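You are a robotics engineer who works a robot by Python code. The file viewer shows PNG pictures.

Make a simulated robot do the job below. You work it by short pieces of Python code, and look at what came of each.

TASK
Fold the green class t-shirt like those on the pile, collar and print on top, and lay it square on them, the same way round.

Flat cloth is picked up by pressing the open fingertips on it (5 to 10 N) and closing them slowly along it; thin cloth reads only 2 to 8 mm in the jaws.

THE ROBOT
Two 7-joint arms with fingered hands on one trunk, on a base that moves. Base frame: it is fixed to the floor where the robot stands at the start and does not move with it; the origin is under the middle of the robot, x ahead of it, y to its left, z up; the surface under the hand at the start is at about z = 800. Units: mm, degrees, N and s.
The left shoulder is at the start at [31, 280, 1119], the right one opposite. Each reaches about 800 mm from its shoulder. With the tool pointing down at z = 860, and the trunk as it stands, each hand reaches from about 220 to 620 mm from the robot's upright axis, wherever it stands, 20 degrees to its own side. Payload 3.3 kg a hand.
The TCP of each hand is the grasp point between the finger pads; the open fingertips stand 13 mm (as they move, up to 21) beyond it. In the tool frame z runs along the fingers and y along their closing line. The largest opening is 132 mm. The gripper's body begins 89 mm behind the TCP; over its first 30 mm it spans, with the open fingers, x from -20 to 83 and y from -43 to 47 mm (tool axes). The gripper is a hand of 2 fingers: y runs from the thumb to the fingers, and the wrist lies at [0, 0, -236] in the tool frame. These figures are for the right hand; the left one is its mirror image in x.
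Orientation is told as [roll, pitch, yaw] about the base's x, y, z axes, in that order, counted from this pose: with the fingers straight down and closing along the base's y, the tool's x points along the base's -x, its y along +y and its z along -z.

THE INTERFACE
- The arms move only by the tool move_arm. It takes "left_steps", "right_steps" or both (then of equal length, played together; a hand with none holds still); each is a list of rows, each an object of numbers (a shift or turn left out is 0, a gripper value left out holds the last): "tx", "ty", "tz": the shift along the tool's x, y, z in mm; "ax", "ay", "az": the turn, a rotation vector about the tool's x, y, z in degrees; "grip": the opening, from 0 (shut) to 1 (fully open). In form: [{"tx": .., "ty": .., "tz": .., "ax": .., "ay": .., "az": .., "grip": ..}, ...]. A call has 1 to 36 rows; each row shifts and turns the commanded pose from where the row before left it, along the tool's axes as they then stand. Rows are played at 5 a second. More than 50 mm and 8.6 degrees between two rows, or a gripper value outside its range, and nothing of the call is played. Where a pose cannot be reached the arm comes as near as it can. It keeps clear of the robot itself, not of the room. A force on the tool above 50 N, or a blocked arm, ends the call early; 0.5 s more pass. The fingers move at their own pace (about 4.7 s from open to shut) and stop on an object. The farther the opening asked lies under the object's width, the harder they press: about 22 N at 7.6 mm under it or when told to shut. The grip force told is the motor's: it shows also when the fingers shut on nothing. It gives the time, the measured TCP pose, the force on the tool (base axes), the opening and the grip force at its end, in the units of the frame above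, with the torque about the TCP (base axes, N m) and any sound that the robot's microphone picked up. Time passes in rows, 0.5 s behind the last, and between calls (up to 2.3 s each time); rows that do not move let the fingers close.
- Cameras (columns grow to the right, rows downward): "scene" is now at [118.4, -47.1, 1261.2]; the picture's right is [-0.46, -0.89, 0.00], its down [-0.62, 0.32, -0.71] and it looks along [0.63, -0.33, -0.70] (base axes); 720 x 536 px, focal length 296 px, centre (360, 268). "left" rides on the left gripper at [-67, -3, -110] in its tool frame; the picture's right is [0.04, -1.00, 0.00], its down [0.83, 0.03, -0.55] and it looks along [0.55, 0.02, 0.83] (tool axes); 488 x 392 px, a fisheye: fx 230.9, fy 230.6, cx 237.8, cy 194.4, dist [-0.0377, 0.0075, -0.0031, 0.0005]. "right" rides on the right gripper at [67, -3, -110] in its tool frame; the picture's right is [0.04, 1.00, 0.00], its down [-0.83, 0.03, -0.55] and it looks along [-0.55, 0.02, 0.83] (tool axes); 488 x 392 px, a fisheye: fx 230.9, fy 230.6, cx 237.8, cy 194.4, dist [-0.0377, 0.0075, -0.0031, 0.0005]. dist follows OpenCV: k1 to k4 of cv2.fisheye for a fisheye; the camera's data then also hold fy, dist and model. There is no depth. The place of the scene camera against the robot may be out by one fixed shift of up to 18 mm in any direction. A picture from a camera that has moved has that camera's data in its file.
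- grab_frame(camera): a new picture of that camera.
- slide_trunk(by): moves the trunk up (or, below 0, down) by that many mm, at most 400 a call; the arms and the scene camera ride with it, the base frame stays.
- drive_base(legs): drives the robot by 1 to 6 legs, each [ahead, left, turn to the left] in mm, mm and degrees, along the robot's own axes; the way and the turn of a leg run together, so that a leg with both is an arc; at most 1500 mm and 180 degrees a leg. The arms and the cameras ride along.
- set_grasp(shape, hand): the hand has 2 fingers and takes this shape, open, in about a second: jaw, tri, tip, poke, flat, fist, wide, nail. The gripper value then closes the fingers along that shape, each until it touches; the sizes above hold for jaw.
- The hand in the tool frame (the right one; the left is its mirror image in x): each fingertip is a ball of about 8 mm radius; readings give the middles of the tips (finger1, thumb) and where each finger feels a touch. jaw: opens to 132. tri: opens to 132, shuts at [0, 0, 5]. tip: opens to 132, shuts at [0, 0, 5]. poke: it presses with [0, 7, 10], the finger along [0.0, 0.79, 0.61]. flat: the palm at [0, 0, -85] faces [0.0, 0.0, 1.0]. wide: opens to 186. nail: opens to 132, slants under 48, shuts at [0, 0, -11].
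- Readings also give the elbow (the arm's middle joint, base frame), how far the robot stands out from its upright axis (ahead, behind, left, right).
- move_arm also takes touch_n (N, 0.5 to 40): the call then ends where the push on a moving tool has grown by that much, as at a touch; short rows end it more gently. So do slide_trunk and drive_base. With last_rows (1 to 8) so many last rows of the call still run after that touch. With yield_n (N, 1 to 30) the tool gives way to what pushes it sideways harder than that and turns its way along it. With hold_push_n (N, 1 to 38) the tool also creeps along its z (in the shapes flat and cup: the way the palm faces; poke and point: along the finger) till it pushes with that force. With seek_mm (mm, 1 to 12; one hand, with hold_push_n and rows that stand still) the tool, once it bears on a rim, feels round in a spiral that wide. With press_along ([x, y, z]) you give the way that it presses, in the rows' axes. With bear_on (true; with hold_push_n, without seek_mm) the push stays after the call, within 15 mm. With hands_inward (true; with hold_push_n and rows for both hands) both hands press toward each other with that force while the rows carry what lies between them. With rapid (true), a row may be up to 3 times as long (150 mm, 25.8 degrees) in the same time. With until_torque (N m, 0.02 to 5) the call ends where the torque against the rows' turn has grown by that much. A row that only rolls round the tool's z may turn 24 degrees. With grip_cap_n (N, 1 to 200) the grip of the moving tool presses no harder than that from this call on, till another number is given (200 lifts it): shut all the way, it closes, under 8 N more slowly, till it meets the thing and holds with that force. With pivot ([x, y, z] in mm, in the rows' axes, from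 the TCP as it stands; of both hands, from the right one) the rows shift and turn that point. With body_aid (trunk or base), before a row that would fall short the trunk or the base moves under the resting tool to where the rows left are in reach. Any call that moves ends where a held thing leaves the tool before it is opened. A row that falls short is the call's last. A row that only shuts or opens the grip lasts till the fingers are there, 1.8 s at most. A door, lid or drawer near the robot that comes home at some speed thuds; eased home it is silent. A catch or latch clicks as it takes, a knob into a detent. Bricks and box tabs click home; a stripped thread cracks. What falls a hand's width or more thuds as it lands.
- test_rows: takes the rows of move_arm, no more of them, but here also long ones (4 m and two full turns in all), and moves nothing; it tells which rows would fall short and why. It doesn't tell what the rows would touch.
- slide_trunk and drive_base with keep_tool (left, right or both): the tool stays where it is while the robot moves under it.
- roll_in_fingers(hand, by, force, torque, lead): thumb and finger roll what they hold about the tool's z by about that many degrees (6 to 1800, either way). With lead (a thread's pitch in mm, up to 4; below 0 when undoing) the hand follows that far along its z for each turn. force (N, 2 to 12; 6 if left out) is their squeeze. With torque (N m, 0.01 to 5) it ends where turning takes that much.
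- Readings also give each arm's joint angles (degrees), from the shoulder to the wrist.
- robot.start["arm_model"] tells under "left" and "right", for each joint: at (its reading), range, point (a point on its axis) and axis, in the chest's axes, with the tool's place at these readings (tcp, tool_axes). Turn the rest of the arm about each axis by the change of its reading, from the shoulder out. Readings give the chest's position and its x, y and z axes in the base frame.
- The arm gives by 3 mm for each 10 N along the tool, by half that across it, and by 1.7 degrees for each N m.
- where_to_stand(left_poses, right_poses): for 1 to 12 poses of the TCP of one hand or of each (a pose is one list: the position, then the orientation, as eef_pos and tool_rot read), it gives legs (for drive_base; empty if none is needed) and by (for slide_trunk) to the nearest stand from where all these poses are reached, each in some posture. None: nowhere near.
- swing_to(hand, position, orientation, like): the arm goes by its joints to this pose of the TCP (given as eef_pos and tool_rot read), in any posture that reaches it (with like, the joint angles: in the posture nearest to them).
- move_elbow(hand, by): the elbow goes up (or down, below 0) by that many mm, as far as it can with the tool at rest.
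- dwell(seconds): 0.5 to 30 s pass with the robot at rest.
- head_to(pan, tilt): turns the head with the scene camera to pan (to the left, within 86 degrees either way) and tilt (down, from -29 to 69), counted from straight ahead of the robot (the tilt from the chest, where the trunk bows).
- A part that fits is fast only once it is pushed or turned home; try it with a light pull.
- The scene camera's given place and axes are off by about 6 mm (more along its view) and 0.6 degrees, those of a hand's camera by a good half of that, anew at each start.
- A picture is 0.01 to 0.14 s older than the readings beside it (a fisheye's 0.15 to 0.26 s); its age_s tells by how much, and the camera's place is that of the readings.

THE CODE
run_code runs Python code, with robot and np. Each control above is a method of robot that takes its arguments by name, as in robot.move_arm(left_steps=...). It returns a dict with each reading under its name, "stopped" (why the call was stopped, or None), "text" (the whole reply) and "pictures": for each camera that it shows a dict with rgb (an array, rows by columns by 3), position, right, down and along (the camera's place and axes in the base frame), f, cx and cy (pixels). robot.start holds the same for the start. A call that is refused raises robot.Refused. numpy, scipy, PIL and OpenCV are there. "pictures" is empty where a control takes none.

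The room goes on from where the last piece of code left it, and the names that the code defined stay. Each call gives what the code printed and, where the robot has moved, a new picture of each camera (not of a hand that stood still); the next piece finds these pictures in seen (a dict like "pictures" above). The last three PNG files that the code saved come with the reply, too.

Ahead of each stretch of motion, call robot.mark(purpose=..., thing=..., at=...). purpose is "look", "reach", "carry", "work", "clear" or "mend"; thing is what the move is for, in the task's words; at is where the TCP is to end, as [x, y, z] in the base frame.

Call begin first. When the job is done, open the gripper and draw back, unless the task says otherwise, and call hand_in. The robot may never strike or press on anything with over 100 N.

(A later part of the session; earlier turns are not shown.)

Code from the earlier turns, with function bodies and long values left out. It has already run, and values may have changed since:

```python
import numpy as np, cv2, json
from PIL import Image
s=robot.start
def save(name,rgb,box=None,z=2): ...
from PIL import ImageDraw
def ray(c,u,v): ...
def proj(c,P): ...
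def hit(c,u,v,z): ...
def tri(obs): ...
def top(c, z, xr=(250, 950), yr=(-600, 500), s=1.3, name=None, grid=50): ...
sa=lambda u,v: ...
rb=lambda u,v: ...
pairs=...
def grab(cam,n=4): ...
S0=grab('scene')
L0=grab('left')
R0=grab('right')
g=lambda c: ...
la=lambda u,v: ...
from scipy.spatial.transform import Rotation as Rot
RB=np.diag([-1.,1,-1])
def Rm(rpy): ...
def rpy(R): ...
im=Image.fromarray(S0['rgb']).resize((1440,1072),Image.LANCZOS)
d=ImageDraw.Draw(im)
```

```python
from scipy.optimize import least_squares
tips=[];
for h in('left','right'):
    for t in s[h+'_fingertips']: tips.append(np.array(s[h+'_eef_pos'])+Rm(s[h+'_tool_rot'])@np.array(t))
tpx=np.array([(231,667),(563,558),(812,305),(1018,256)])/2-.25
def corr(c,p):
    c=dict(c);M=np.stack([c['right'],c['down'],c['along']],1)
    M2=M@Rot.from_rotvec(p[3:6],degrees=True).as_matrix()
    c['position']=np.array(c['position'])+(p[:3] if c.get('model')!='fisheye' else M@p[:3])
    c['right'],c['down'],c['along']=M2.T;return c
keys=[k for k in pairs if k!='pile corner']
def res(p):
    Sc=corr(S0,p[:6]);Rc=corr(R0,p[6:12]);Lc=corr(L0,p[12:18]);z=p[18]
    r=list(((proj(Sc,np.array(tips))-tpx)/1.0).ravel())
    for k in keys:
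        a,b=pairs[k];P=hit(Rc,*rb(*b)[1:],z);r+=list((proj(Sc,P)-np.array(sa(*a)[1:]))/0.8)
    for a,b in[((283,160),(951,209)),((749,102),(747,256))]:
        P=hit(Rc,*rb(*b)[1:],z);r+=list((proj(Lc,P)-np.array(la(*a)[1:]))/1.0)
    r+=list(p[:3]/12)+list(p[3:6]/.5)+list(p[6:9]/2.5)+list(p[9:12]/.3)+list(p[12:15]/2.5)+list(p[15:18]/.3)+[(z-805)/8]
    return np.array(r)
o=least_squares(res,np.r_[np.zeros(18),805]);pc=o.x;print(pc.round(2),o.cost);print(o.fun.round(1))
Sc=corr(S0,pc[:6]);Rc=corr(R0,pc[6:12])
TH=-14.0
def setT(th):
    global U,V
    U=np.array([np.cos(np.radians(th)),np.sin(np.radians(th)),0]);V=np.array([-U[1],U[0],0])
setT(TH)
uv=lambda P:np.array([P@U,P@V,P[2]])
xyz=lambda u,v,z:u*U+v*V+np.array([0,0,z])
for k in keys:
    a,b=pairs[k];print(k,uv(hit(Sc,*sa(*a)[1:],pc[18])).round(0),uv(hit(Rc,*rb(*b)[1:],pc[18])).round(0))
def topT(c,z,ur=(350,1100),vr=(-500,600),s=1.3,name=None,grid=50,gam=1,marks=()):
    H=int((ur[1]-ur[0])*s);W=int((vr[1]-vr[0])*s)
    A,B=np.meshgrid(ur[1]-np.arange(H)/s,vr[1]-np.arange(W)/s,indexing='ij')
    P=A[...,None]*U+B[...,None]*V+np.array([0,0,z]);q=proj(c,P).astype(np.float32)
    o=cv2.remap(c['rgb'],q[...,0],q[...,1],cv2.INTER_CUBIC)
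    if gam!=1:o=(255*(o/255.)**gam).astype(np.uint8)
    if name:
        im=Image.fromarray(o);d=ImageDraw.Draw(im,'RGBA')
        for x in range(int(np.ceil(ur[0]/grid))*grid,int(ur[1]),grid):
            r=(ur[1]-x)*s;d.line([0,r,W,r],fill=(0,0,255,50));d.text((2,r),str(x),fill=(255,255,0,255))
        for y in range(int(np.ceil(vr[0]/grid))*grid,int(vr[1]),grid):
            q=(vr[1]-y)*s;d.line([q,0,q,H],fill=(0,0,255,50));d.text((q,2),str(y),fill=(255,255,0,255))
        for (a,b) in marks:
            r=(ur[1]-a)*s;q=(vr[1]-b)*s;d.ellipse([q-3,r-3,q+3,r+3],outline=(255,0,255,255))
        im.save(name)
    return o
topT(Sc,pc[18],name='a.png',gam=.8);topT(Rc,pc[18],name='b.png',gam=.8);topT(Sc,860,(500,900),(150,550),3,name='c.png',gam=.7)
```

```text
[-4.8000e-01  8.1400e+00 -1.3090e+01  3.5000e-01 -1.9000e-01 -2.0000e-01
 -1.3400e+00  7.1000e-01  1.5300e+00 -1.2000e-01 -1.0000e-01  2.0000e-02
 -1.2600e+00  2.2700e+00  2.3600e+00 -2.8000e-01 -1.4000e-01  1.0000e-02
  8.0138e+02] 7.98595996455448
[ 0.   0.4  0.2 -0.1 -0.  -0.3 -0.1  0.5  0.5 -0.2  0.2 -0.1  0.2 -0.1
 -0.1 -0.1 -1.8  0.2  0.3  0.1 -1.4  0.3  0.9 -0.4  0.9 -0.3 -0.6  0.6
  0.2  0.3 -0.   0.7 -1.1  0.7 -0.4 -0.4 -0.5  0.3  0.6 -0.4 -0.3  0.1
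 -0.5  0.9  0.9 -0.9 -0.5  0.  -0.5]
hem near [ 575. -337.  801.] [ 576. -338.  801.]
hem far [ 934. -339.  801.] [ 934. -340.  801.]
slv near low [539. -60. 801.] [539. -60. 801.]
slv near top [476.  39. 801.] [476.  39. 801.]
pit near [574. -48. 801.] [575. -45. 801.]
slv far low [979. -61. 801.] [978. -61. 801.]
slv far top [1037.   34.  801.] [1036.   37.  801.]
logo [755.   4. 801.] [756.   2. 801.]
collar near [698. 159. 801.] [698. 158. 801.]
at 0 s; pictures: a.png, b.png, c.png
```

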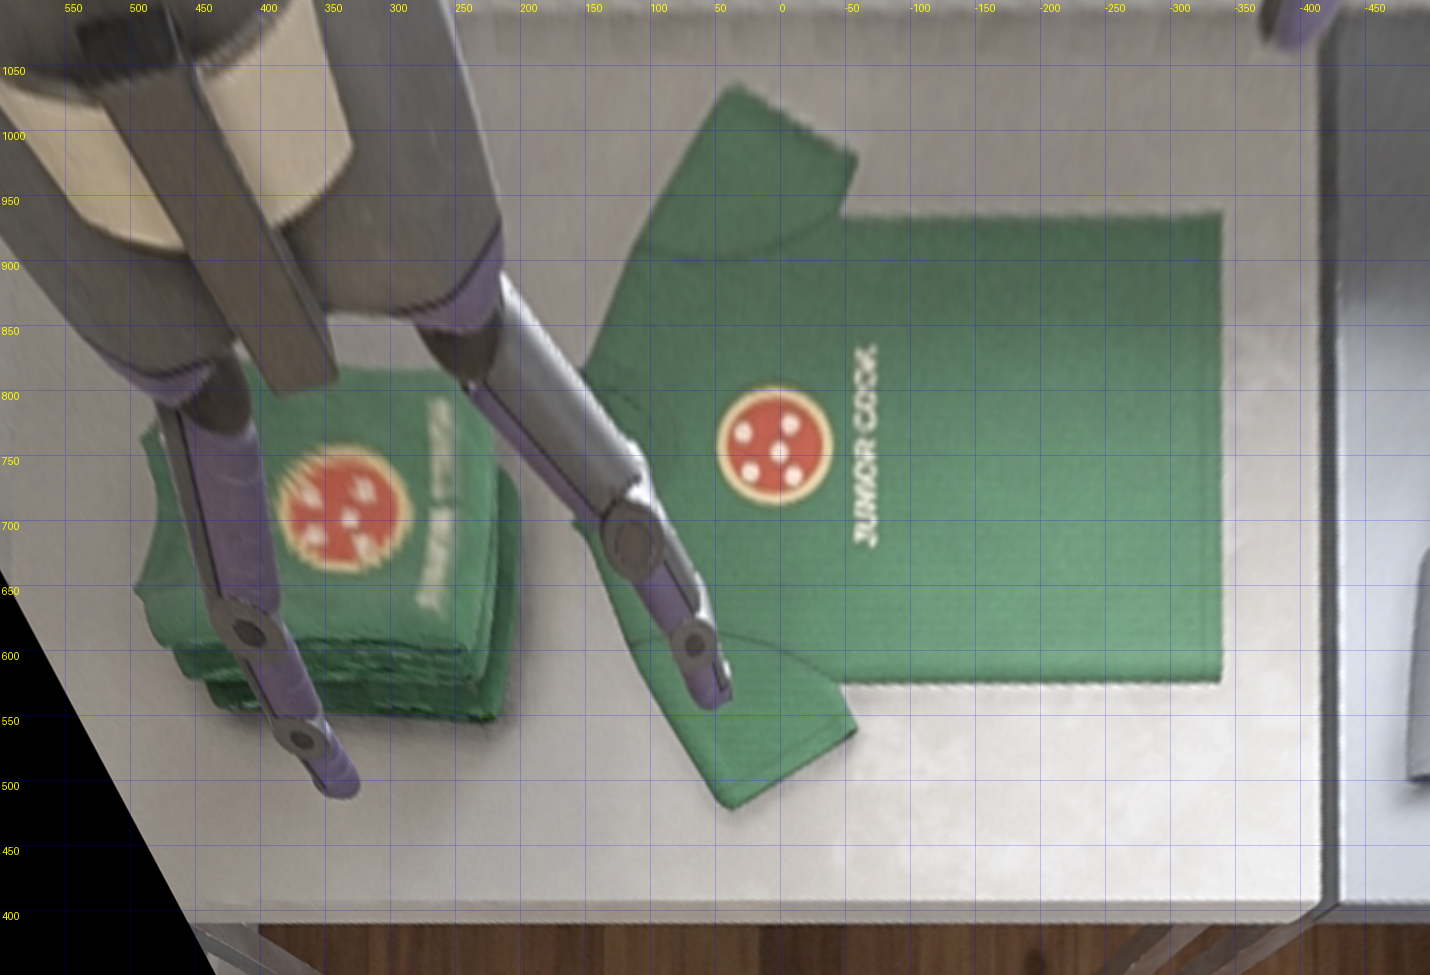

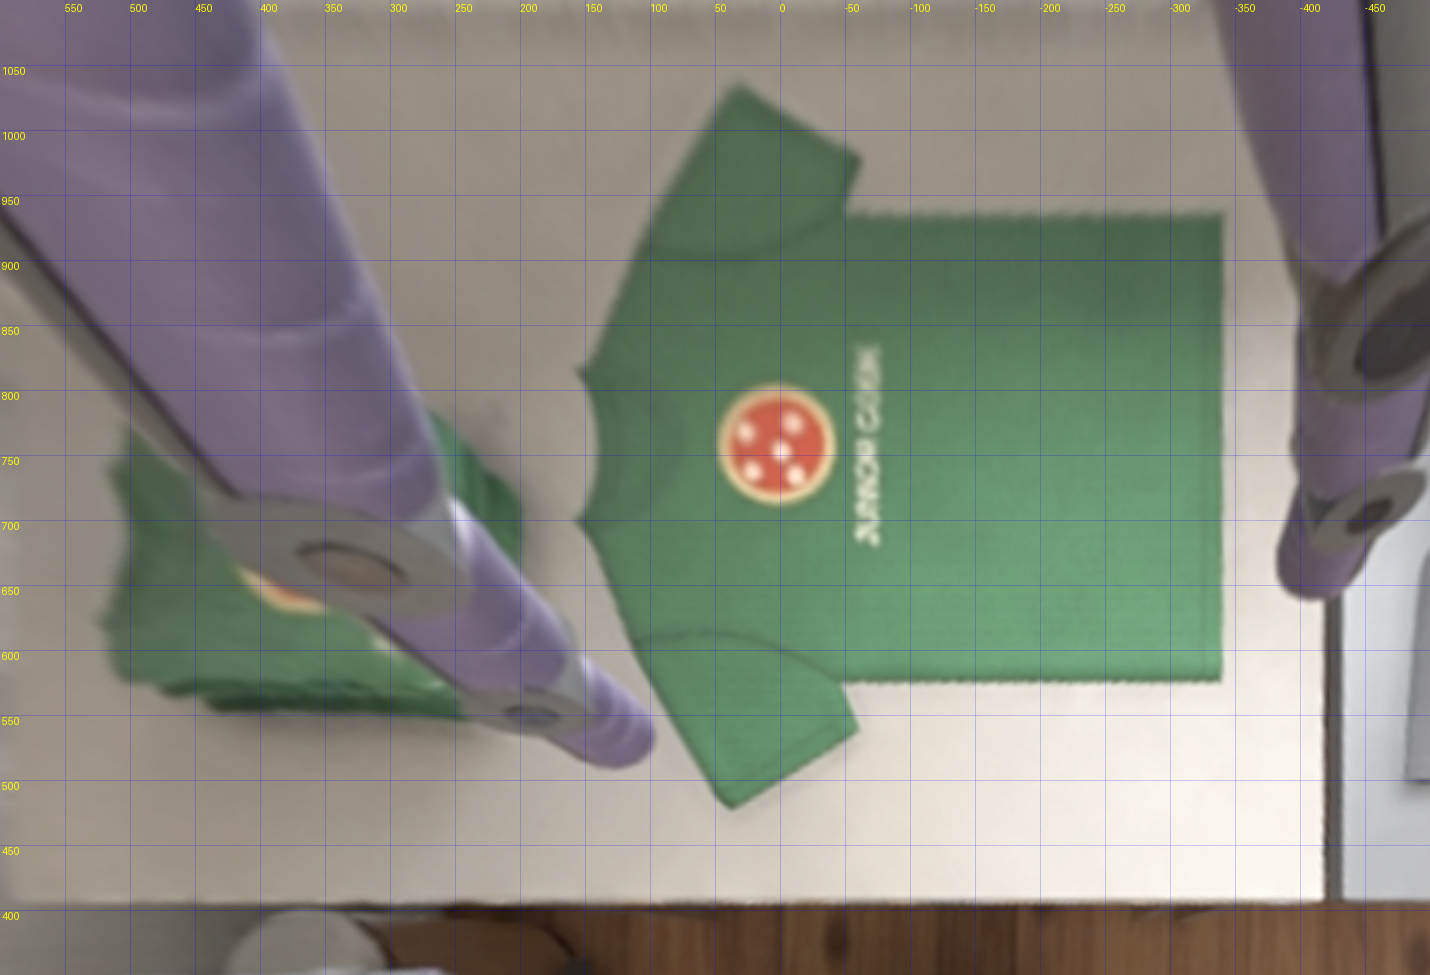

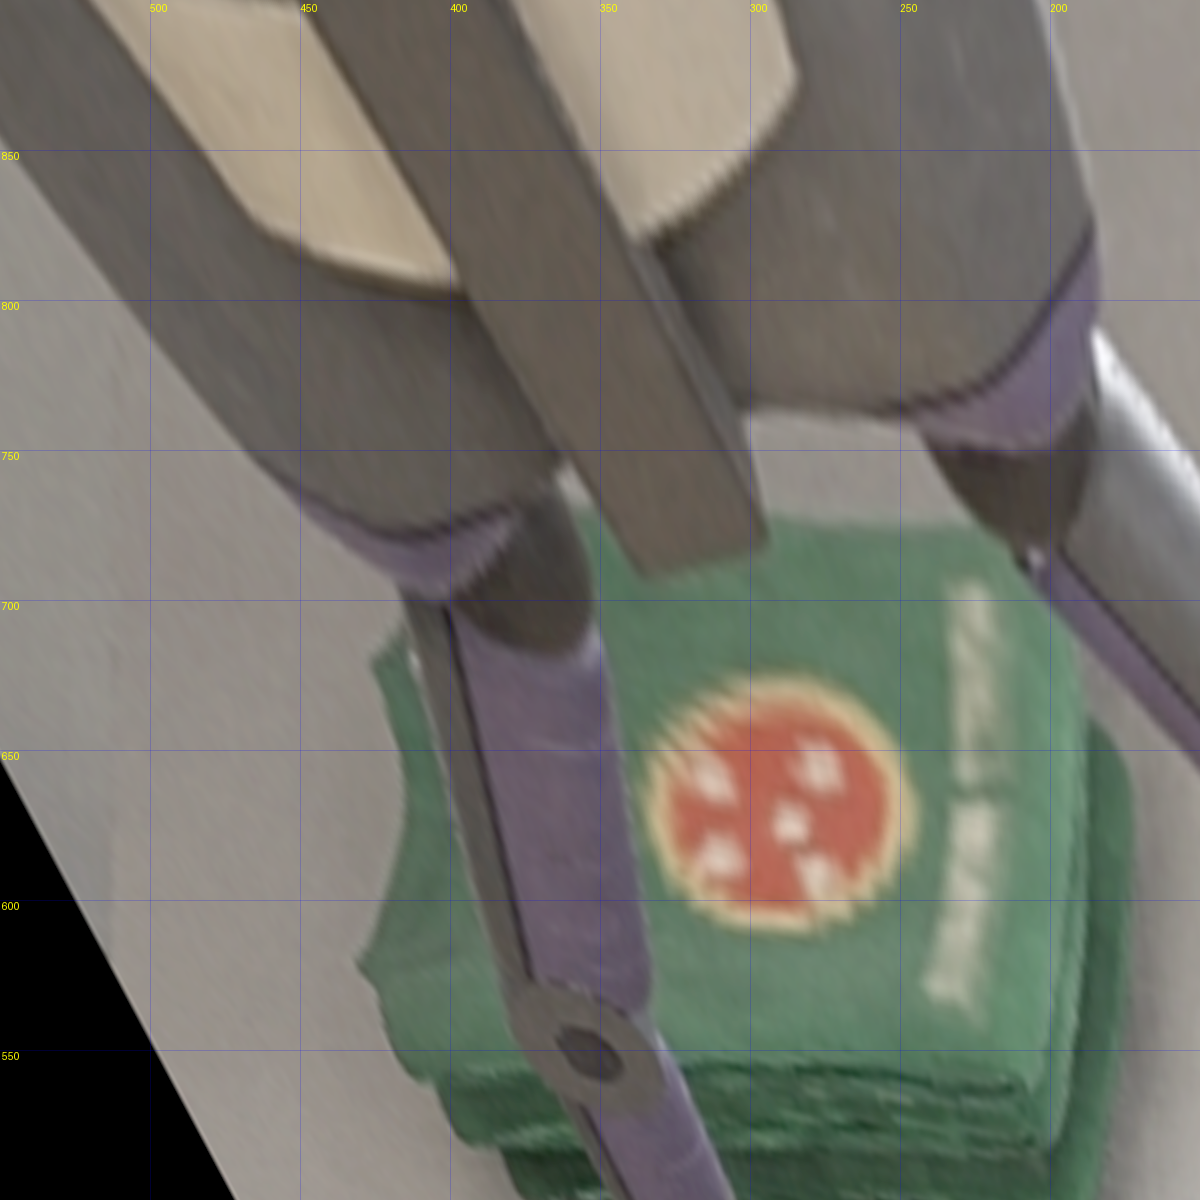

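```python
Lc=corr(L0,pc[12:18])
save('a.png',g(L0),(150,60,340,300),5)
save('b.png',g(S0),(280,280,720,536),3.4)
for nm,p in [('leg foot R',(436,428)),('leg foot R2',(456,421)),('leg foot L',(175,497))]:
    print(nm,uv(hit(Sc,*p,0)).round(0))
for z in(150,250,300):
    print(z,[hit(Lc,*p,z).round(0) for p in[(186,104),(200,93),(245,91),(290,96),(300,106)]])
print(tri([(Lc,299,103),(Sc,400,486)]), tri([(Rc,256,48),(Sc,400,486)]),tri([(Rc,256,48),(Lc,299,103)]))
print(Rc['position'],[hit(Rc,*p,250).round(0) for p in[(251,35),(260,49),(300,56),(345,62)]])
save('c.png',g(R0),(230,0,420,90),7)
P=lambda u,v,z,yaw:[*xyz(u,v,z).round(1).tolist(),0,0,TH+yaw]
r=robot.where_to_stand(left_poses=[P(658,115,812,90),P(720,115,1010,90),P(500,115,830,90),P(700,115,812,90)],right_poses=[P(658,-318,812,90),P(720,-318,1010,90),P(500,-318,830,90),P(700,-318,812,90)]);print(r)
```

```text
leg foot R [ 439. -388.    0.]
leg foot R2 [ 445. -475.    0.]
leg foot L [439. 557.   0.]
150 [array([232., 248., 150.]), array([275., 182., 150.]), array([272.,  -9., 150.]), array([ 250., -203.,  150.]), array([ 206., -249.,  150.])]
250 [array([250., 224., 250.]), array([289., 165., 250.]), array([286.,  -7., 250.]), array([ 267., -181.,  250.]), array([ 227., -223.,  250.])]
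300 [array([259., 212., 300.]), array([296., 156., 300.]), array([293.,  -6., 300.]), array([ 275., -170.,  300.]), array([ 237., -210.,  300.])]
(array([ 224.20811518, -231.06684303,  180.47136931]), [5.193264820720314, 5.193264820720438]) (array([ 229.83766376, -225.04568455,  164.97418226]), [6.6676482777295645, 6.667648277729526]) (array([ 236.98570181, -225.03304797,  227.53369642]), [2.6016505537071084, 2.6016505537071013])
[ 303.48452064 -299.87906976 1234.80864013] [array([ 184., -250.,  250.]), array([ 244., -211.,  250.]), array([255., -42., 250.]), array([241., 169., 250.])]
{'stopped': None, 'text': 'legs: [[225.0, -150.0, 0.0], [0.0, 0.0, -15.0]]\nby: 100.0', 'legs': [[225.0, -150.0, 0.0], [0.0, 0.0, -15.0]], 'by': 100.0, 'pictures': {}}
at 0 s; pictures: scene, a.png, b.png, c.png
```

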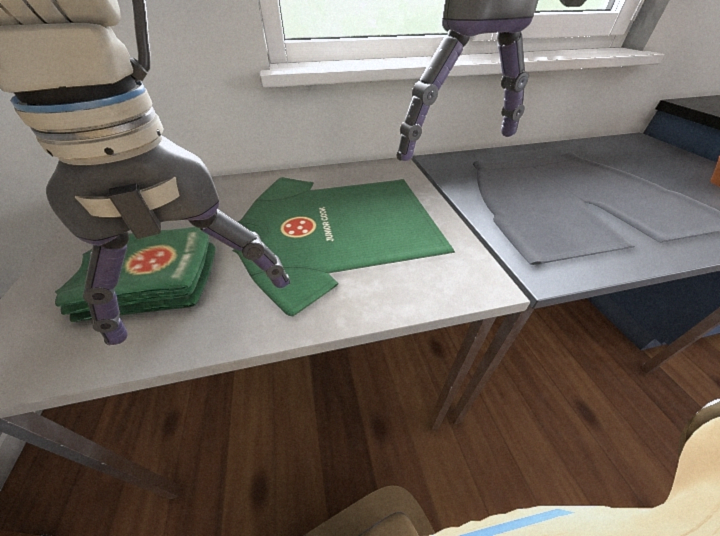

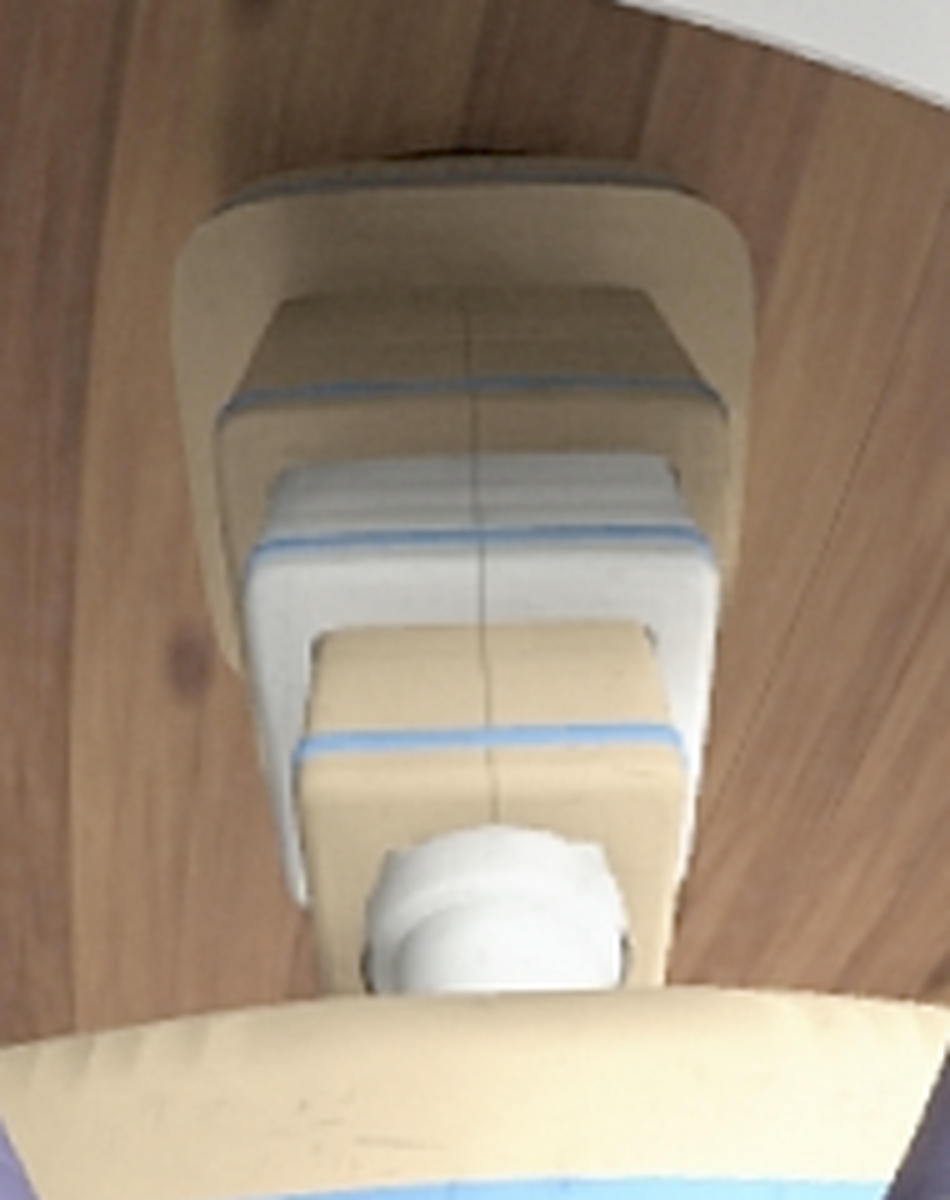

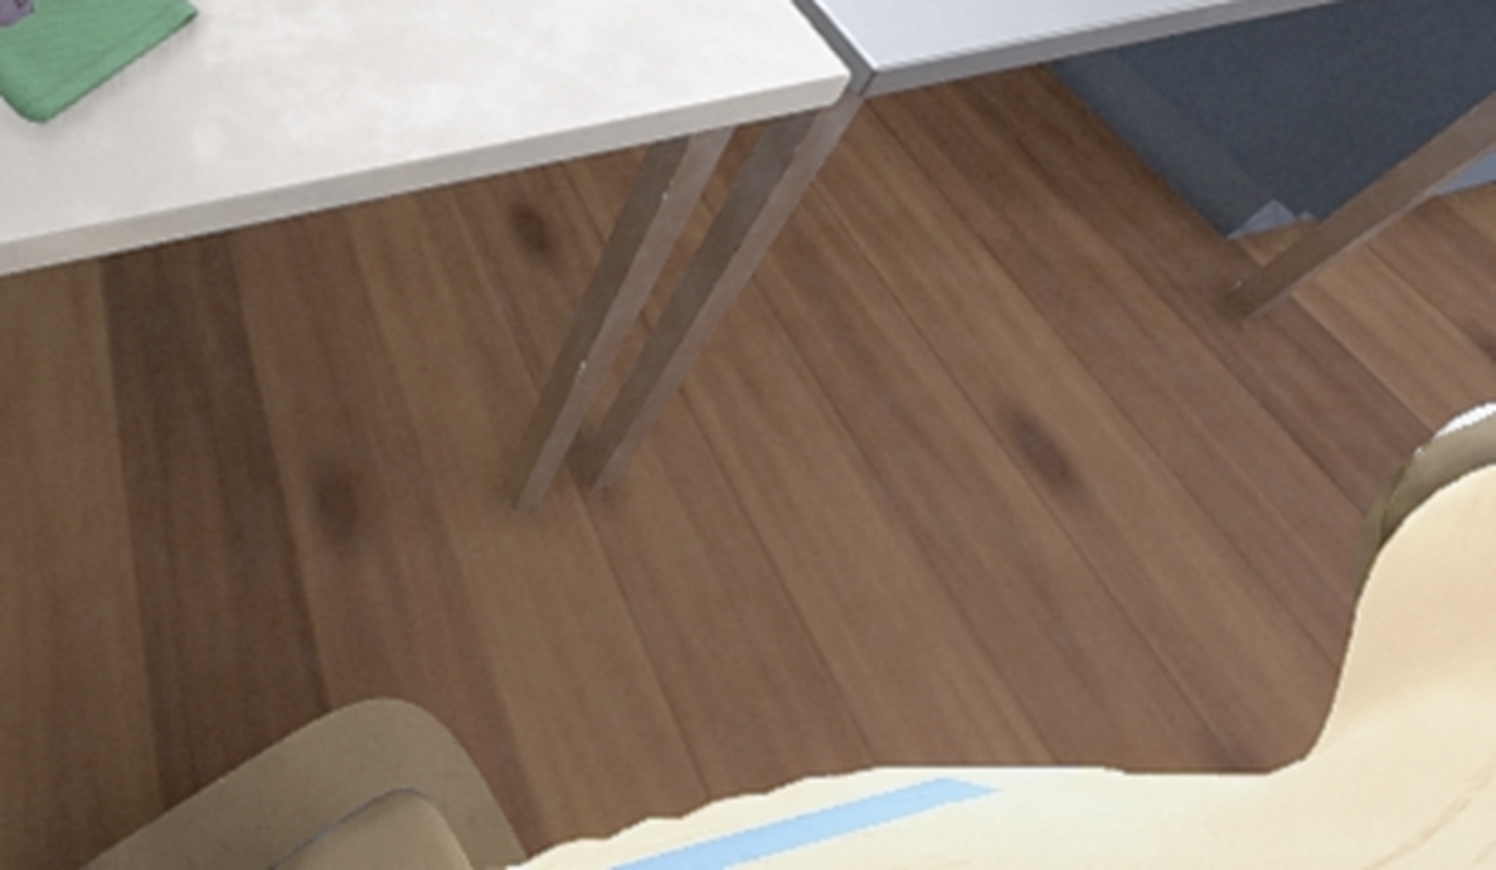

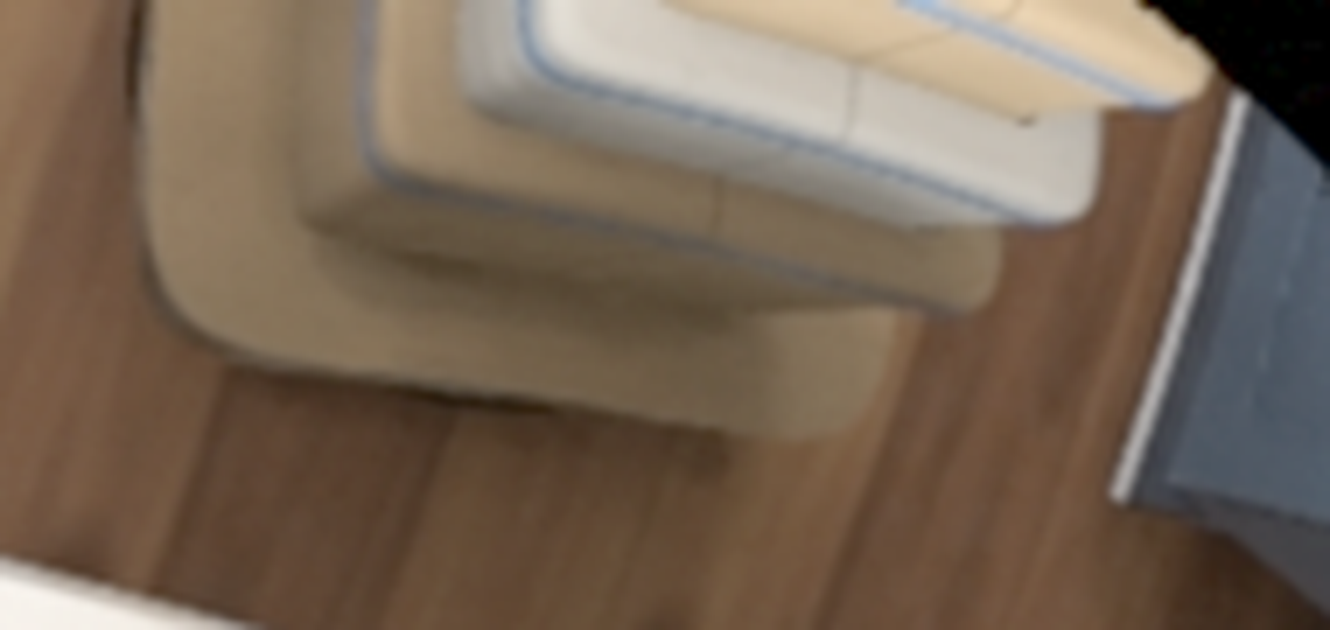

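```python
for nm,a,b in[('s1',(245,139),(332.6,34.3)),('s2',(246.5,168),(344,19.5)),('s3',(248,208),(365.7,4)),('cab',(128,114),(391,70))]:
    P,e=tri([(Lc,*a),(Rc,*b)]);print(nm,P.round(0),uv(P).round(0),np.round(e,1))
st=dict(robot.start)
def cur(h): return np.array(st[h+'_eef_pos'],float),Rm(st[h+'_tool_rot'])
def mkrows(p,R,poses):
    rows=[]
    for q,Q,gr in poses:
        t=R.T@(q-p);a=Rot.from_matrix(R.T@Q).as_rotvec(degrees=True)
        row=dict(tx=float(t[0]),ty=float(t[1]),tz=float(t[2]),ax=float(a[0]),ay=float(a[1]),az=float(a[2]))
        if gr is not None: row['grip']=float(gr)
        rows.append(row);p,R=q,Q
    return rows
def ori(yaw,tu=0,tv=0):
    # yaw against the table; tu: fingertips lean toward +u; tv: toward +v
    return Rot.from_rotvec(-V*tu+U*tv,degrees=True).as_matrix()@Rm([0,0,TH+yaw])
def virt(pose,ur,vr,dz,hd=0):
    # pose as seen from a robot at (ur,vr), trunk up by dz, mapped to where the robot stands now
    x,y,h=st['robot x, y, heading'];M=Rot.from_euler('z',h-(TH+hd),degrees=True).as_matrix()
    return M@(pose[0]-xyz(ur,vr,dz))+np.array([x,y,0]),M@pose[1],None
def vtest(Ls,Rs,ur,vr,dz,hd=0):
    r=robot.test_rows(left_steps=mkrows(*cur('left'),[virt(p,ur,vr,dz,hd) for p in Ls]),right_steps=mkrows(*cur('right'),[virt(p,ur,vr,dz,hd) for p in Rs]));return r['text']
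path=[(658,900,0),(658,812,0),(700,1010,0),(600,890,15),(540,825,30),(530,880,20),(740,880,0),(740,812,0),(560,1010,0),(670,890,-10),(745,825,-25)]
for ur,dz in[(190,0),(190,100),(220,100)]:
    print(ur,dz,vtest([(xyz(u,115,z),ori(90,t)) for u,z,t in path],[(xyz(u,-318,z),ori(90,t)) for u,z,t in path],ur,-80,dz))
```

```text
s1 [168.   3. 481.] [162.  43. 481.] [2.8 2.8]
s2 [122.   1. 576.] [118.  30. 576.] [1.3 1.3]
s3 [ 91.   0. 711.] [ 88.  22. 711.] [4.3 4.3]
cab [189. 631. -20.] [ 30. 658. -20.] [2.7 2.7]
190 0 left hand would fall short: row 7, 11 (row 7: joint 3 at its end (1 is at the shoulder); short by 4.0 mm and 0.0 degrees; no clear posture reaches the last pose from here; it does with the base 200.0 mm ahead and 0.0 to the left; it does with the tool turned by [0.0, -30.0, 0.0] degrees about the base axes; with body_aid the robot looks for a place from which the rows are in reach)
right hand would fall short: row 5, 6, 11 (row 5: joint 3, 4 at its end (1 is at the shoulder); short by 10.0 mm and 2.0 degrees; no clear posture reaches the last pose from here; it does with the base 200.0 mm ahead and 0.0 to the left; it does with the tool turned by [0.0, -30.0, 0.0] degrees about the base axes; with body_aid the robot looks for a place from which the rows are in reach)
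left fingertips at the last pose, as now bent (base frame): [[483.0, 198.0, 853.0], [618.0, 198.0, 790.0]]
right fingertips at the last pose, as now bent (base frame): [[483.0, -235.0, 853.0], [617.0, -235.0, 791.0]]
190 100 left hand would fall short: row 8, 11 (row 8: joint 3 at its end (1 is at the shoulder); short by 68.0 mm and 0.0 degrees; no clear posture reaches the last pose from here; it does with the base 200.0 mm ahead and 0.0 to the left; with body_aid the robot looks for a place from which the rows are in reach)
right hand would fall short: row 8, 11 (row 8: joint 3 at its end (1 is at the shoulder); short by 34.0 mm and 0.0 degrees; no clear posture reaches the last pose from here; it does with the base 200.0 mm ahead and 0.0 to the left; with body_aid the robot looks for a place from which the rows are in reach)
left fingertips at the last pose, as now bent (base frame): [[483.0, 198.0, 753.0], [618.0, 198.0, 690.0]]
right fingertips at the last pose, as now bent (base frame): [[483.0, -235.0, 753.0], [617.0, -235.0, 691.0]]
220 100 left hand would fall short: row 11 (row 11: joint 3 at its end (1 is at the shoulder); short by 71.0 mm and 11.0 degrees; no clear posture reaches the last pose from here; it does with the base 100.0 mm ahead and 0.0 to the left and the trunk moved by -150.0; it does with the tool turned by [0.0, -30.0, 0.0] degrees about the base axes; with body_aid the robot looks for a place from which the rows are in reach)
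right hand would fall short: row 11 (row 11: joint 3 at its end (1 is at the shoulder); short by 70.0 mm and 11.0 degrees; no clear posture reaches the last pose from here; it does with the base 100.0 mm ahead and 0.0 to the left and the trunk moved by -150.0; it does with the tool turned by [0.0, -30.0, 0.0] degrees about the base axes; with body_aid the robot looks for a place from which the rows are in reach)
left fingertips at the last pose, as now bent (base frame): [[453.0, 198.0, 753.0], [588.0, 198.0, 690.0]]
right fingertips at the last pose, as now bent (base frame): [[453.0, -235.0, 753.0], [587.0, -235.0, 691.0]]
at 0 s; pictures: scene
```

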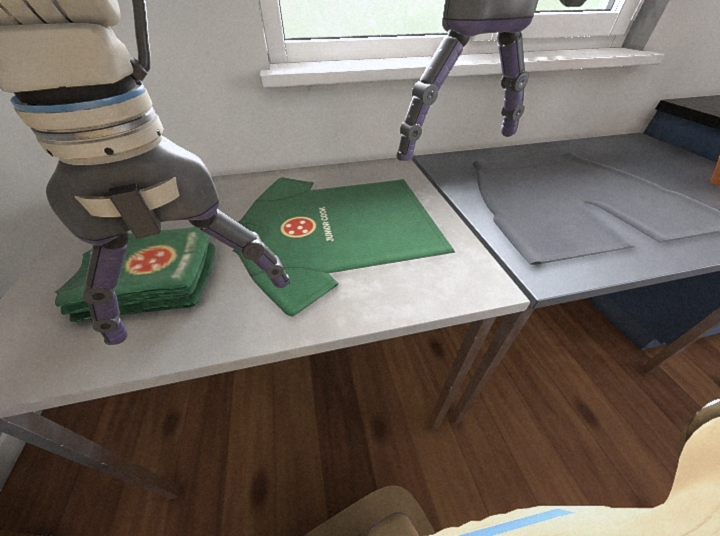

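```python
import re,time
def short(t): return ' | '.join(re.sub(r'; no clear.*|; another.*|\(1 is at the shoulder\)','',l) for l in t.split('\n') if 'fingertips' not in l)
p1=[(658,900,0),(658,812,0),(700,1010,0),(600,890,10),(545,825,20),(520,880,10)]
p2=[(740,880,0),(740,812,0),(560,1010,0),(670,890,-5),(745,825,-15),(760,880,0)]
t0=time.time()
for dz in(0,60,120):
  for ur in(200,235,270):
    path=p1+p2
    print(ur,dz,short(vtest([(xyz(u,115,z),ori(90,t)) for u,z,t in path],[(xyz(u,-318,z),ori(90,t)) for u,z,t in path],ur,-80,dz)))
print(time.time()-t0)
```

```text
200 0 left hand would fall short: row 11, 12 (row 11: joint 3 at its end ; short by 61.0 mm and 6.0 degrees | right hand would fall short: row 11, 12 (row 11: joint 3 at its end ; short by 59.0 mm and 6.0 degrees
235 0 left hand would fall short: row 5, 6, 11, 12 (row 5: joint 3, 4 at its end ; short by 10.0 mm and 1.0 degrees | right hand would fall short: row 5, 6, 11, 12 (row 5: joint 3, 4 at its end ; short by 21.0 mm and 3.0 degrees
270 0 left hand would fall short: row 5, 6, 11 (row 5: joint 4 at its end ; short by 49.0 mm and 6.0 degrees | right hand would fall short: row 5, 6 (row 5: joint 4 at its end ; short by 60.0 mm and 7.0 degrees
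200 60 left hand would fall short: row 11, 12 (row 11: joint 3 at its end ; short by 59.0 mm and 6.0 degrees | right hand would fall short: row 11, 12 (row 11: joint 3 at its end ; short by 56.0 mm and 6.0 degrees
235 60 left hand would fall short: row 11, 12 (row 11: joint 3 at its end ; short by 33.0 mm and 3.0 degrees | right hand would fall short: row 6, 11, 12 (row 6: joint 3, 4 at its end ; short by 22.0 mm and 3.0 degrees
270 60 left hand would fall short: row 5, 6, 11 (row 5: joint 3, 4 at its end ; short by 19.0 mm and 2.0 degrees | right hand would fall short: row 5, 6, 11 (row 5: joint 4 at its end ; short by 41.0 mm and 5.0 degrees
200 120 left hand would fall short: row 8, 11, 12 (row 8: joint 3 at its end ; short by 29.0 mm and 0.0 degrees | right hand would fall short: row 8, 11, 12 (row 8: joint 3 at its end ; short by 12.0 mm and 0.0 degrees
235 120 left hand would fall short: row 11, 12 (row 11: joint 3 at its end ; short by 37.0 mm and 4.0 degrees | right hand would fall short: row 11, 12 (row 11: joint 3 at its end ; short by 35.0 mm and 3.0 degrees
270 120 left hand would fall short: row 11 (row 11: joint 3 at its end ; short by 13.0 mm and 1.0 degrees | right hand would fall short: row 6, 11 (row 6: joint 3, 4 at its end ; short by 21.0 mm and 3.0 degrees
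36.57828712463379
at 0 s; pictures: scene
```

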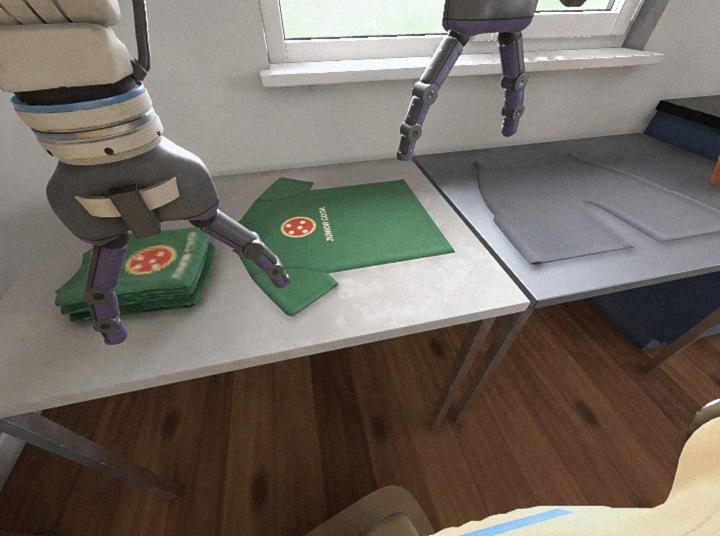

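```python
p3=[(-90,900,0),(-90,815,0),(-90,1080,0),(60,1110,0),(-60,990,10),(-180,870,35),(-220,900,25)]
for dz in(60,120):
  for ur,vr in[(230,-80),(270,-80)]:
    print(ur,dz,short(vtest([(xyz(700,v,z),ori(0,0,t)) for v,z,t in p3],[(xyz(540,v,z),ori(0,0,t)) for v,z,t in p3],ur,vr,dz)))
p1=[(658,900,0),(658,812,0),(700,1010,0),(600,890,10),(520,825,20),(500,880,10)]
p2=[(715,880,0),(715,812,0),(535,1010,0),(650,890,-5),(720,825,-20),(740,880,-5)]
for dz in(60,100):
  for ur,path in[(170,p1),(275,p2)]:
    print(ur,dz,short(vtest([(xyz(u,115,z),ori(90,t)) for u,z,t in path],[(xyz(u,-318,z),ori(90,t)) for u,z,t in path],ur,-80,dz)))
```

```text
230 60 left hand would fall short: row 1, 2, 3, 4, 5, 6, 7 (row 1: the arm would meet the robot's body; short by 167.0 mm and 0.0 degrees | right hand would fall short: row 3, 4, 5 (row 3: the arm would meet the other arm; short by 144.0 mm and 0.0 degrees
270 60 left hand would fall short: row 1, 2, 3, 4, 5, 6, 7 (row 1: the arm would meet the robot's body; short by 134.0 mm and 0.0 degrees | right hand would fall short: row 4, 5 (row 4: the arm would meet the robot's body; short by 104.0 mm and 0.0 degrees
230 120 left hand would fall short: row 1, 2, 3, 5, 6, 7 (row 1: the arm would meet the robot's body; short by 204.0 mm and 0.0 degrees | right hand would fall short: row 3, 4, 5 (row 3: the arm would meet the other arm; short by 55.0 mm and 0.0 degrees
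270 120 left hand would fall short: row 1, 2, 3, 4, 5, 6, 7 (row 1: the arm would meet the robot's body; short by 79.0 mm and 0.0 degrees | right hand would fall short: row 4, 5 (row 4: the arm would meet the robot's body; short by 122.0 mm and 0.0 degrees
170 60 every row is in reach
275 60 every row is in reach
170 100 every row is in reach
275 100 left hand would fall short: row 5 (row 5: joint 3 at its end ; short by 7.0 mm and 1.0 degrees | right hand would fall short: row 5 (row 5: joint 3 at its end ; short by 5.0 mm and 1.0 degrees
at 0 s; pictures: scene
```

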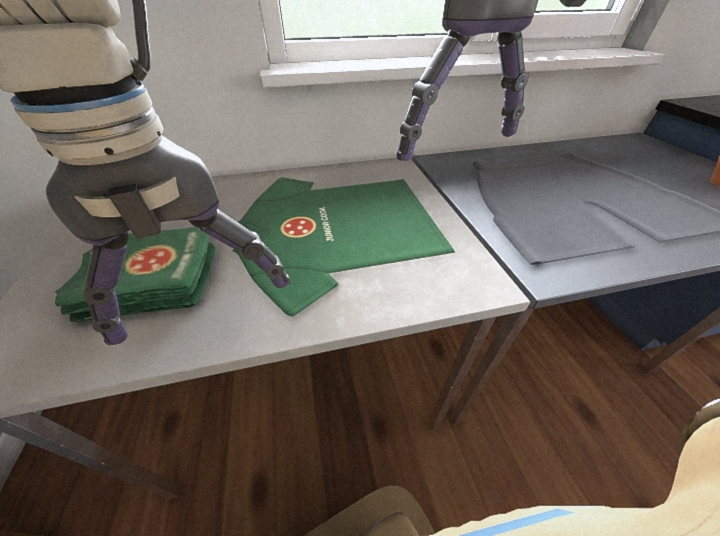

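```python
AM=robot.start['arm_model']
def fk(h,q,full=False):
    m=AM[h];R=np.eye(3);t=np.zeros(3);pts=[]
    for i in range(7):
        p=np.array(m['point'][i]);a=np.array(m['axis'][i]);pts.append(R@p+t)
        Ri=Rot.from_rotvec(a/np.linalg.norm(a)*np.radians(q[i]-m['at'][i])).as_matrix()
        t=t+R@(p-Ri@p);R=R@Ri
    P=R@np.array(m['tcp'])+t;Q=R@np.array(m['tool_axes']).T
    return (P,Q,np.array(pts)) if full else (P,Q)
for h in('left','right'):
    P,Q,pts=fk(h,[0,0,0,0,0,0,0],True);print(h,P.round(0),pts.round(0).tolist(),Q.round(2).tolist())
    P,Q,pts=fk(h,[0,0,0,90,0,0,0],True);print(h,P.round(0),pts.round(0).tolist())
for x,y,z in[(430,0,815),(470,0,815),(430,60,815),(470,100,815),(430,0,1050)]:
    r=robot.test_rows(left_steps=mkrows(*cur('left'),[(np.array([x,y,z-60.]),Rm([0,0,0]),None)]));print(x,y,z,r['text'].split('\n')[0])
Pz=lambda u,v,z,yaw:[*xyz(u,v,z).round(1).tolist(),0,0,TH+yaw]
print(robot.where_to_stand(left_poses=[Pz(700,-90,815,0),Pz(700,-90,1080,0)],right_poses=[Pz(540,-90,815,0),Pz(540,-90,1080,0)]))
```

```text
left [  19.  281. -796.] [[16.0, 216.0, 0.0], [16.0, 282.0, 0.0], [17.0, 281.0, -87.0], [45.0, 281.0, -291.0], [18.0, 281.0, -489.0], [18.0, 281.0, -560.0], [18.0, 281.0, -615.0]] [[0.0, 1.0, 0.0], [1.0, -0.0, -0.0], [-0.0, 0.0, -1.0]]
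left [ 551.  281. -317.] [[16.0, 216.0, 0.0], [16.0, 282.0, 0.0], [17.0, 281.0, -87.0], [45.0, 281.0, -291.0], [244.0, 281.0, -318.0], [314.0, 281.0, -318.0], [369.0, 281.0, -318.0]]
right [  19. -280. -795.] [[16.0, -213.0, 1.0], [16.0, -279.0, 1.0], [16.0, -279.0, -86.0], [45.0, -279.0, -290.0], [18.0, -279.0, -488.0], [18.0, -279.0, -559.0], [18.0, -280.0, -614.0]] [[0.0, 1.0, 0.0], [1.0, -0.0, -0.0], [-0.0, 0.0, -1.0]]
right [ 551. -279. -317.] [[16.0, -213.0, 1.0], [16.0, -279.0, 1.0], [16.0, -279.0, -86.0], [45.0, -279.0, -290.0], [244.0, -279.0, -318.0], [314.0, -279.0, -317.0], [369.0, -279.0, -317.0]]
430 0 815 left hand would fall short: row 1 (row 1: the arm would meet the robot's body; short by 84.0 mm and 0.0 degrees; the last pose is in reach with the trunk moved by -250.0 mm; with body_aid the robot looks for a place from which the rows are in reach)
470 0 815 left hand would fall short: row 1 (row 1: the arm would meet the robot's body; short by 149.0 mm and 0.0 degrees; the last pose is in reach with the trunk moved by -400.0 mm; with body_aid the robot looks for a place from which the rows are in reach)
430 60 815 every row is in reach
470 100 815 every row is in reach
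430 0 1050 left hand would fall short: row 1 (row 1: the arm would meet the robot's body; short by 58.0 mm and 0.0 degrees; no clear posture reaches the last pose from here; it does with the base 100.0 mm ahead and 0.0 to the left; it does with the tool turned by [-15.0, 0.0, 0.0] degrees about the base axes; with body_aid the robot looks for a place from which the rows are in reach)
{'stopped': None, 'text': 'legs: None\nby: None', 'legs': None, 'by': None, 'pictures': {}}
at 0 s; pictures: scene
```

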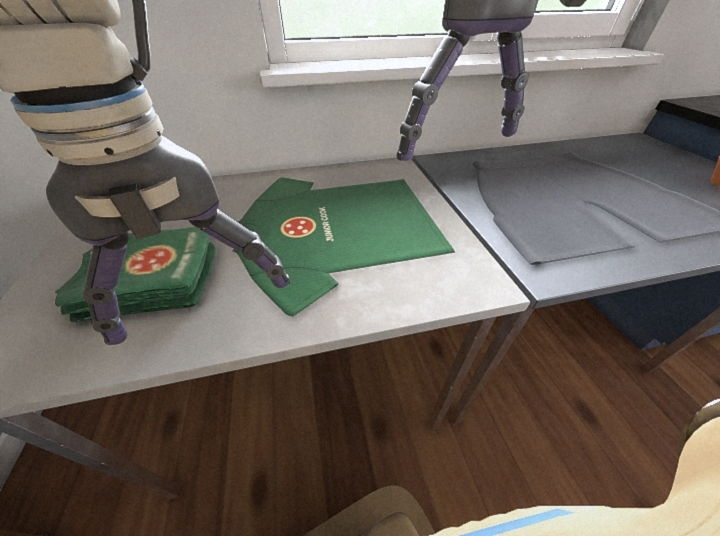

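```python
def pairtest(xm,ym,hd,dz,far='left',sep=160,zs=(900,815),tf=0,tn=0):
    # robot frame; table u axis lies at angle -hd
    a=np.radians(-hd);e=np.array([np.cos(a),np.sin(a),0]);n=np.array([-e[1],e[0],0])
    yaw=-hd+(0 if far=='left' else 180)
    out={}
    for h in('left','right'):
        sg=1 if h==far else -1;t=tf if h==far else tn
        Q=Rot.from_rotvec(-n*t,degrees=True).as_matrix()@Rm([0,0,yaw])
        ps=[(np.array([xm,ym,z-dz])+sg*e*sep/2,Q,None) for z in zs]
        sgn=1 if h=='left' else -1
        pre=(np.array([380,sgn*200,950-dz]),Rm([0,0,90 if far=='right' else 0]),None)
        out[h+'_steps']=mkrows(*cur(h),[pre]+ps)
    return short(robot.test_rows(**out)['text'])
t0=time.time()
for a in[(330,40,-20,60,'left'),(350,40,-20,60,'left'),(350,20,-30,60,'left'),(330,50,-10,60,'left'),(340,-40,20,60,'right'),(350,-20,30,60,'right')]:
    print(a,pairtest(*a,zs=(900,815,1080)),round(time.time()-t0))
```

```text
(330, 40, -20, 60, 'left') right hand would fall short: row 2 (row 2: the arm would meet the robot's body; short by 20.0 mm and 2.0 degrees; the last pose is in reach with the trunk moved by 100.0 mm; with body_aid the robot looks for a place from which the rows are in reach) 1
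(350, 40, -20, 60, 'left') right hand would fall short: row 2 (row 2: the arm would meet the robot's body; short by 12.0 mm and 1.0 degrees; the last pose is in reach with the trunk moved by 100.0 mm; with body_aid the robot looks for a place from which the rows are in reach) 1
(350, 20, -30, 60, 'left') every row is in reach 2
(330, 50, -10, 60, 'left') right hand would fall short: row 2, 3, 4 (row 2: the arm would meet the robot's body; short by 41.0 mm and 2.0 degrees; the last pose is in reach with the trunk moved by -200.0 mm; with body_aid the robot looks for a place from which the rows are in reach) 3
(340, -40, 20, 60, 'right') every row is in reach 3
(350, -20, 30, 60, 'right') every row is in reach 4
at 0 s; pictures: scene
```

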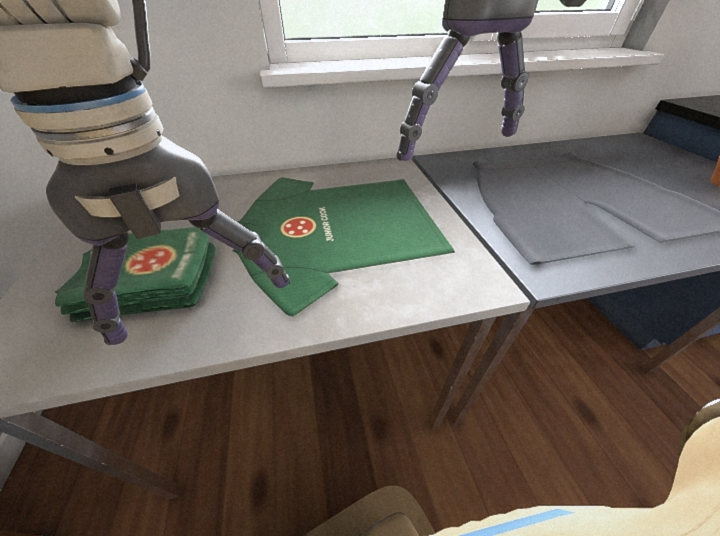

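```python
def upd(r,show=True):
    for k,v in r.items():
        if k not in('pictures','text'): st[k]=v
    if show:
        print('stopped:',r.get('stopped'),'clock',r.get('clock'))
        for h in('left','right'):
            if h+'_eef_pos' in r:
                F=np.array(r[h+'_contact_force'])
                print(h,'uvz',uv(np.array(r[h+'_eef_pos'])).round(1),'rot',r[h+'_tool_rot'],'F',uv(F).round(1),'w',r[h+'_width'],'gf',r[h+'_grasp_force'],'tips',r[h+'_fingertips'],'q',r[h+'_joint angles'])
        x,y,hd=st['robot x, y, heading'];print('robot uv',uv(np.array([x,y,0]))[:2].round(1),'hd',round(hd-TH,1),'chest',st['chest position'])
        for l in r['text'].split('\n'):
            if not re.match(r'(left_|right_)(eef|tool|contact|ft_|width|grasp|shape|fingertips|joint|elbow)|clock|trunk tr|robot x|stands|chest|head pan',l):print('  >',l)
    return r
robot.mark(purpose='reach',thing='green class t-shirt',at=xyz(658,115,812).round().tolist())
r=upd(robot.drive_base(legs=[[161,-102,-14]]))
r=upd(robot.slide_trunk(by=60),False)
r=upd(robot.head_to(pan=5,tilt=48))
```

```text
stopped: None clock 2.2
left uvz [ 523.5  -72.  1029.2] rot [0.2, 0.1, -14.0] F [0.  0.  0.2] w 131.9 gf 0.1 tips [[0.0, 74.9, 4.6], [-0.2, -75.0, 5.6]] q [143.0, -10.6, -109.6, 79.6, -69.8, 53.3, -88.7]
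right uvz [ 544.9 -379.5 1124.5] rot [0.1, 0.3, -14.1] F [-0.1 -0.2  0.4] w 131.9 gf 0.0 tips [[-0.4, 74.2, 5.4], [-0.8, -74.7, 4.7]] q [162.3, 16.2, -143.1, 84.9, -83.8, 65.0, 39.1]
robot uv [174.4 -81.7] hd 0.1 chest [164.6, -127.7, 1118.9]
stopped: None clock 4.8
left uvz [ 523.1  -72.  1089. ] rot [0.1, 0.0, -14.0] F [0.1 0.1 0.2] w 131.9 gf 0.2 tips [[0.0, 74.9, 4.6], [-0.2, -75.0, 5.6]] q [143.5, -11.3, -113.4, 79.9, -64.3, 55.5, -86.6]
right uvz [ 544.2 -379.3 1184.8] rot [0.1, 0.2, -14.1] F [0.  0.3 0. ] w 131.9 gf 0.1 tips [[-0.4, 74.2, 5.4], [-0.8, -74.7, 4.7]] q [160.4, 15.5, -143.8, 83.5, -83.9, 65.3, 38.1]
robot uv [174.  -81.6] hd 0.1 chest [159.8, -126.0, 1178.9]
at 5 s; pictures: scene, right, left
```

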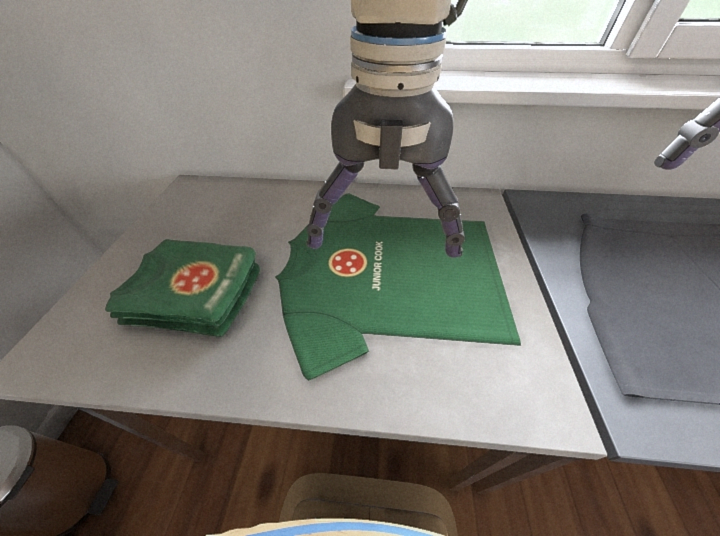

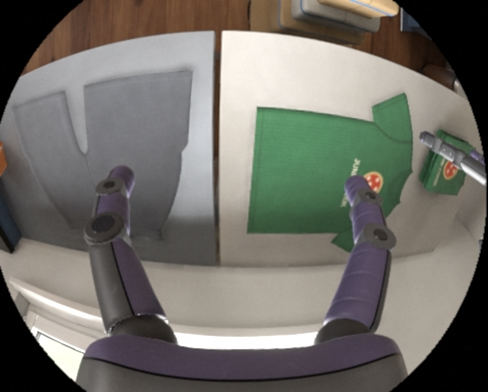

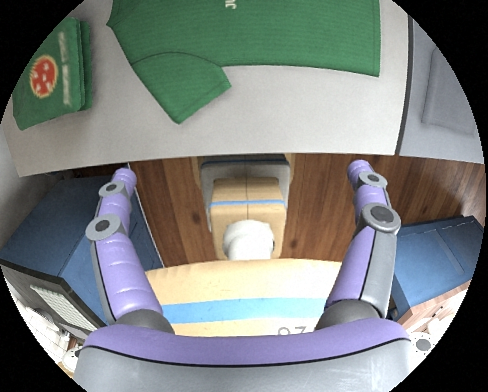

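```python
S1=grab('scene');L1=grab('left');R1=grab('right')
def fix(c):
    if c.get('model')=='fisheye': raise ValueError
    p=pc[:6].copy();p[:3]=Rot.from_euler('z',st['robot x, y, heading'][2],degrees=True).apply(p[:3]);return corr(c,p)
fixL=lambda c:corr(c,pc[12:18]);fixR=lambda c:corr(c,pc[6:12])
topT(fix(S1),803,name='a.png',gam=.8)
save('b.png',g(S1),(95,225,275,345),8)
topT(fixL(L1),803,name='c.png',gam=.8)
```

```text
at 5 s; pictures: a.png, b.png, c.png
```

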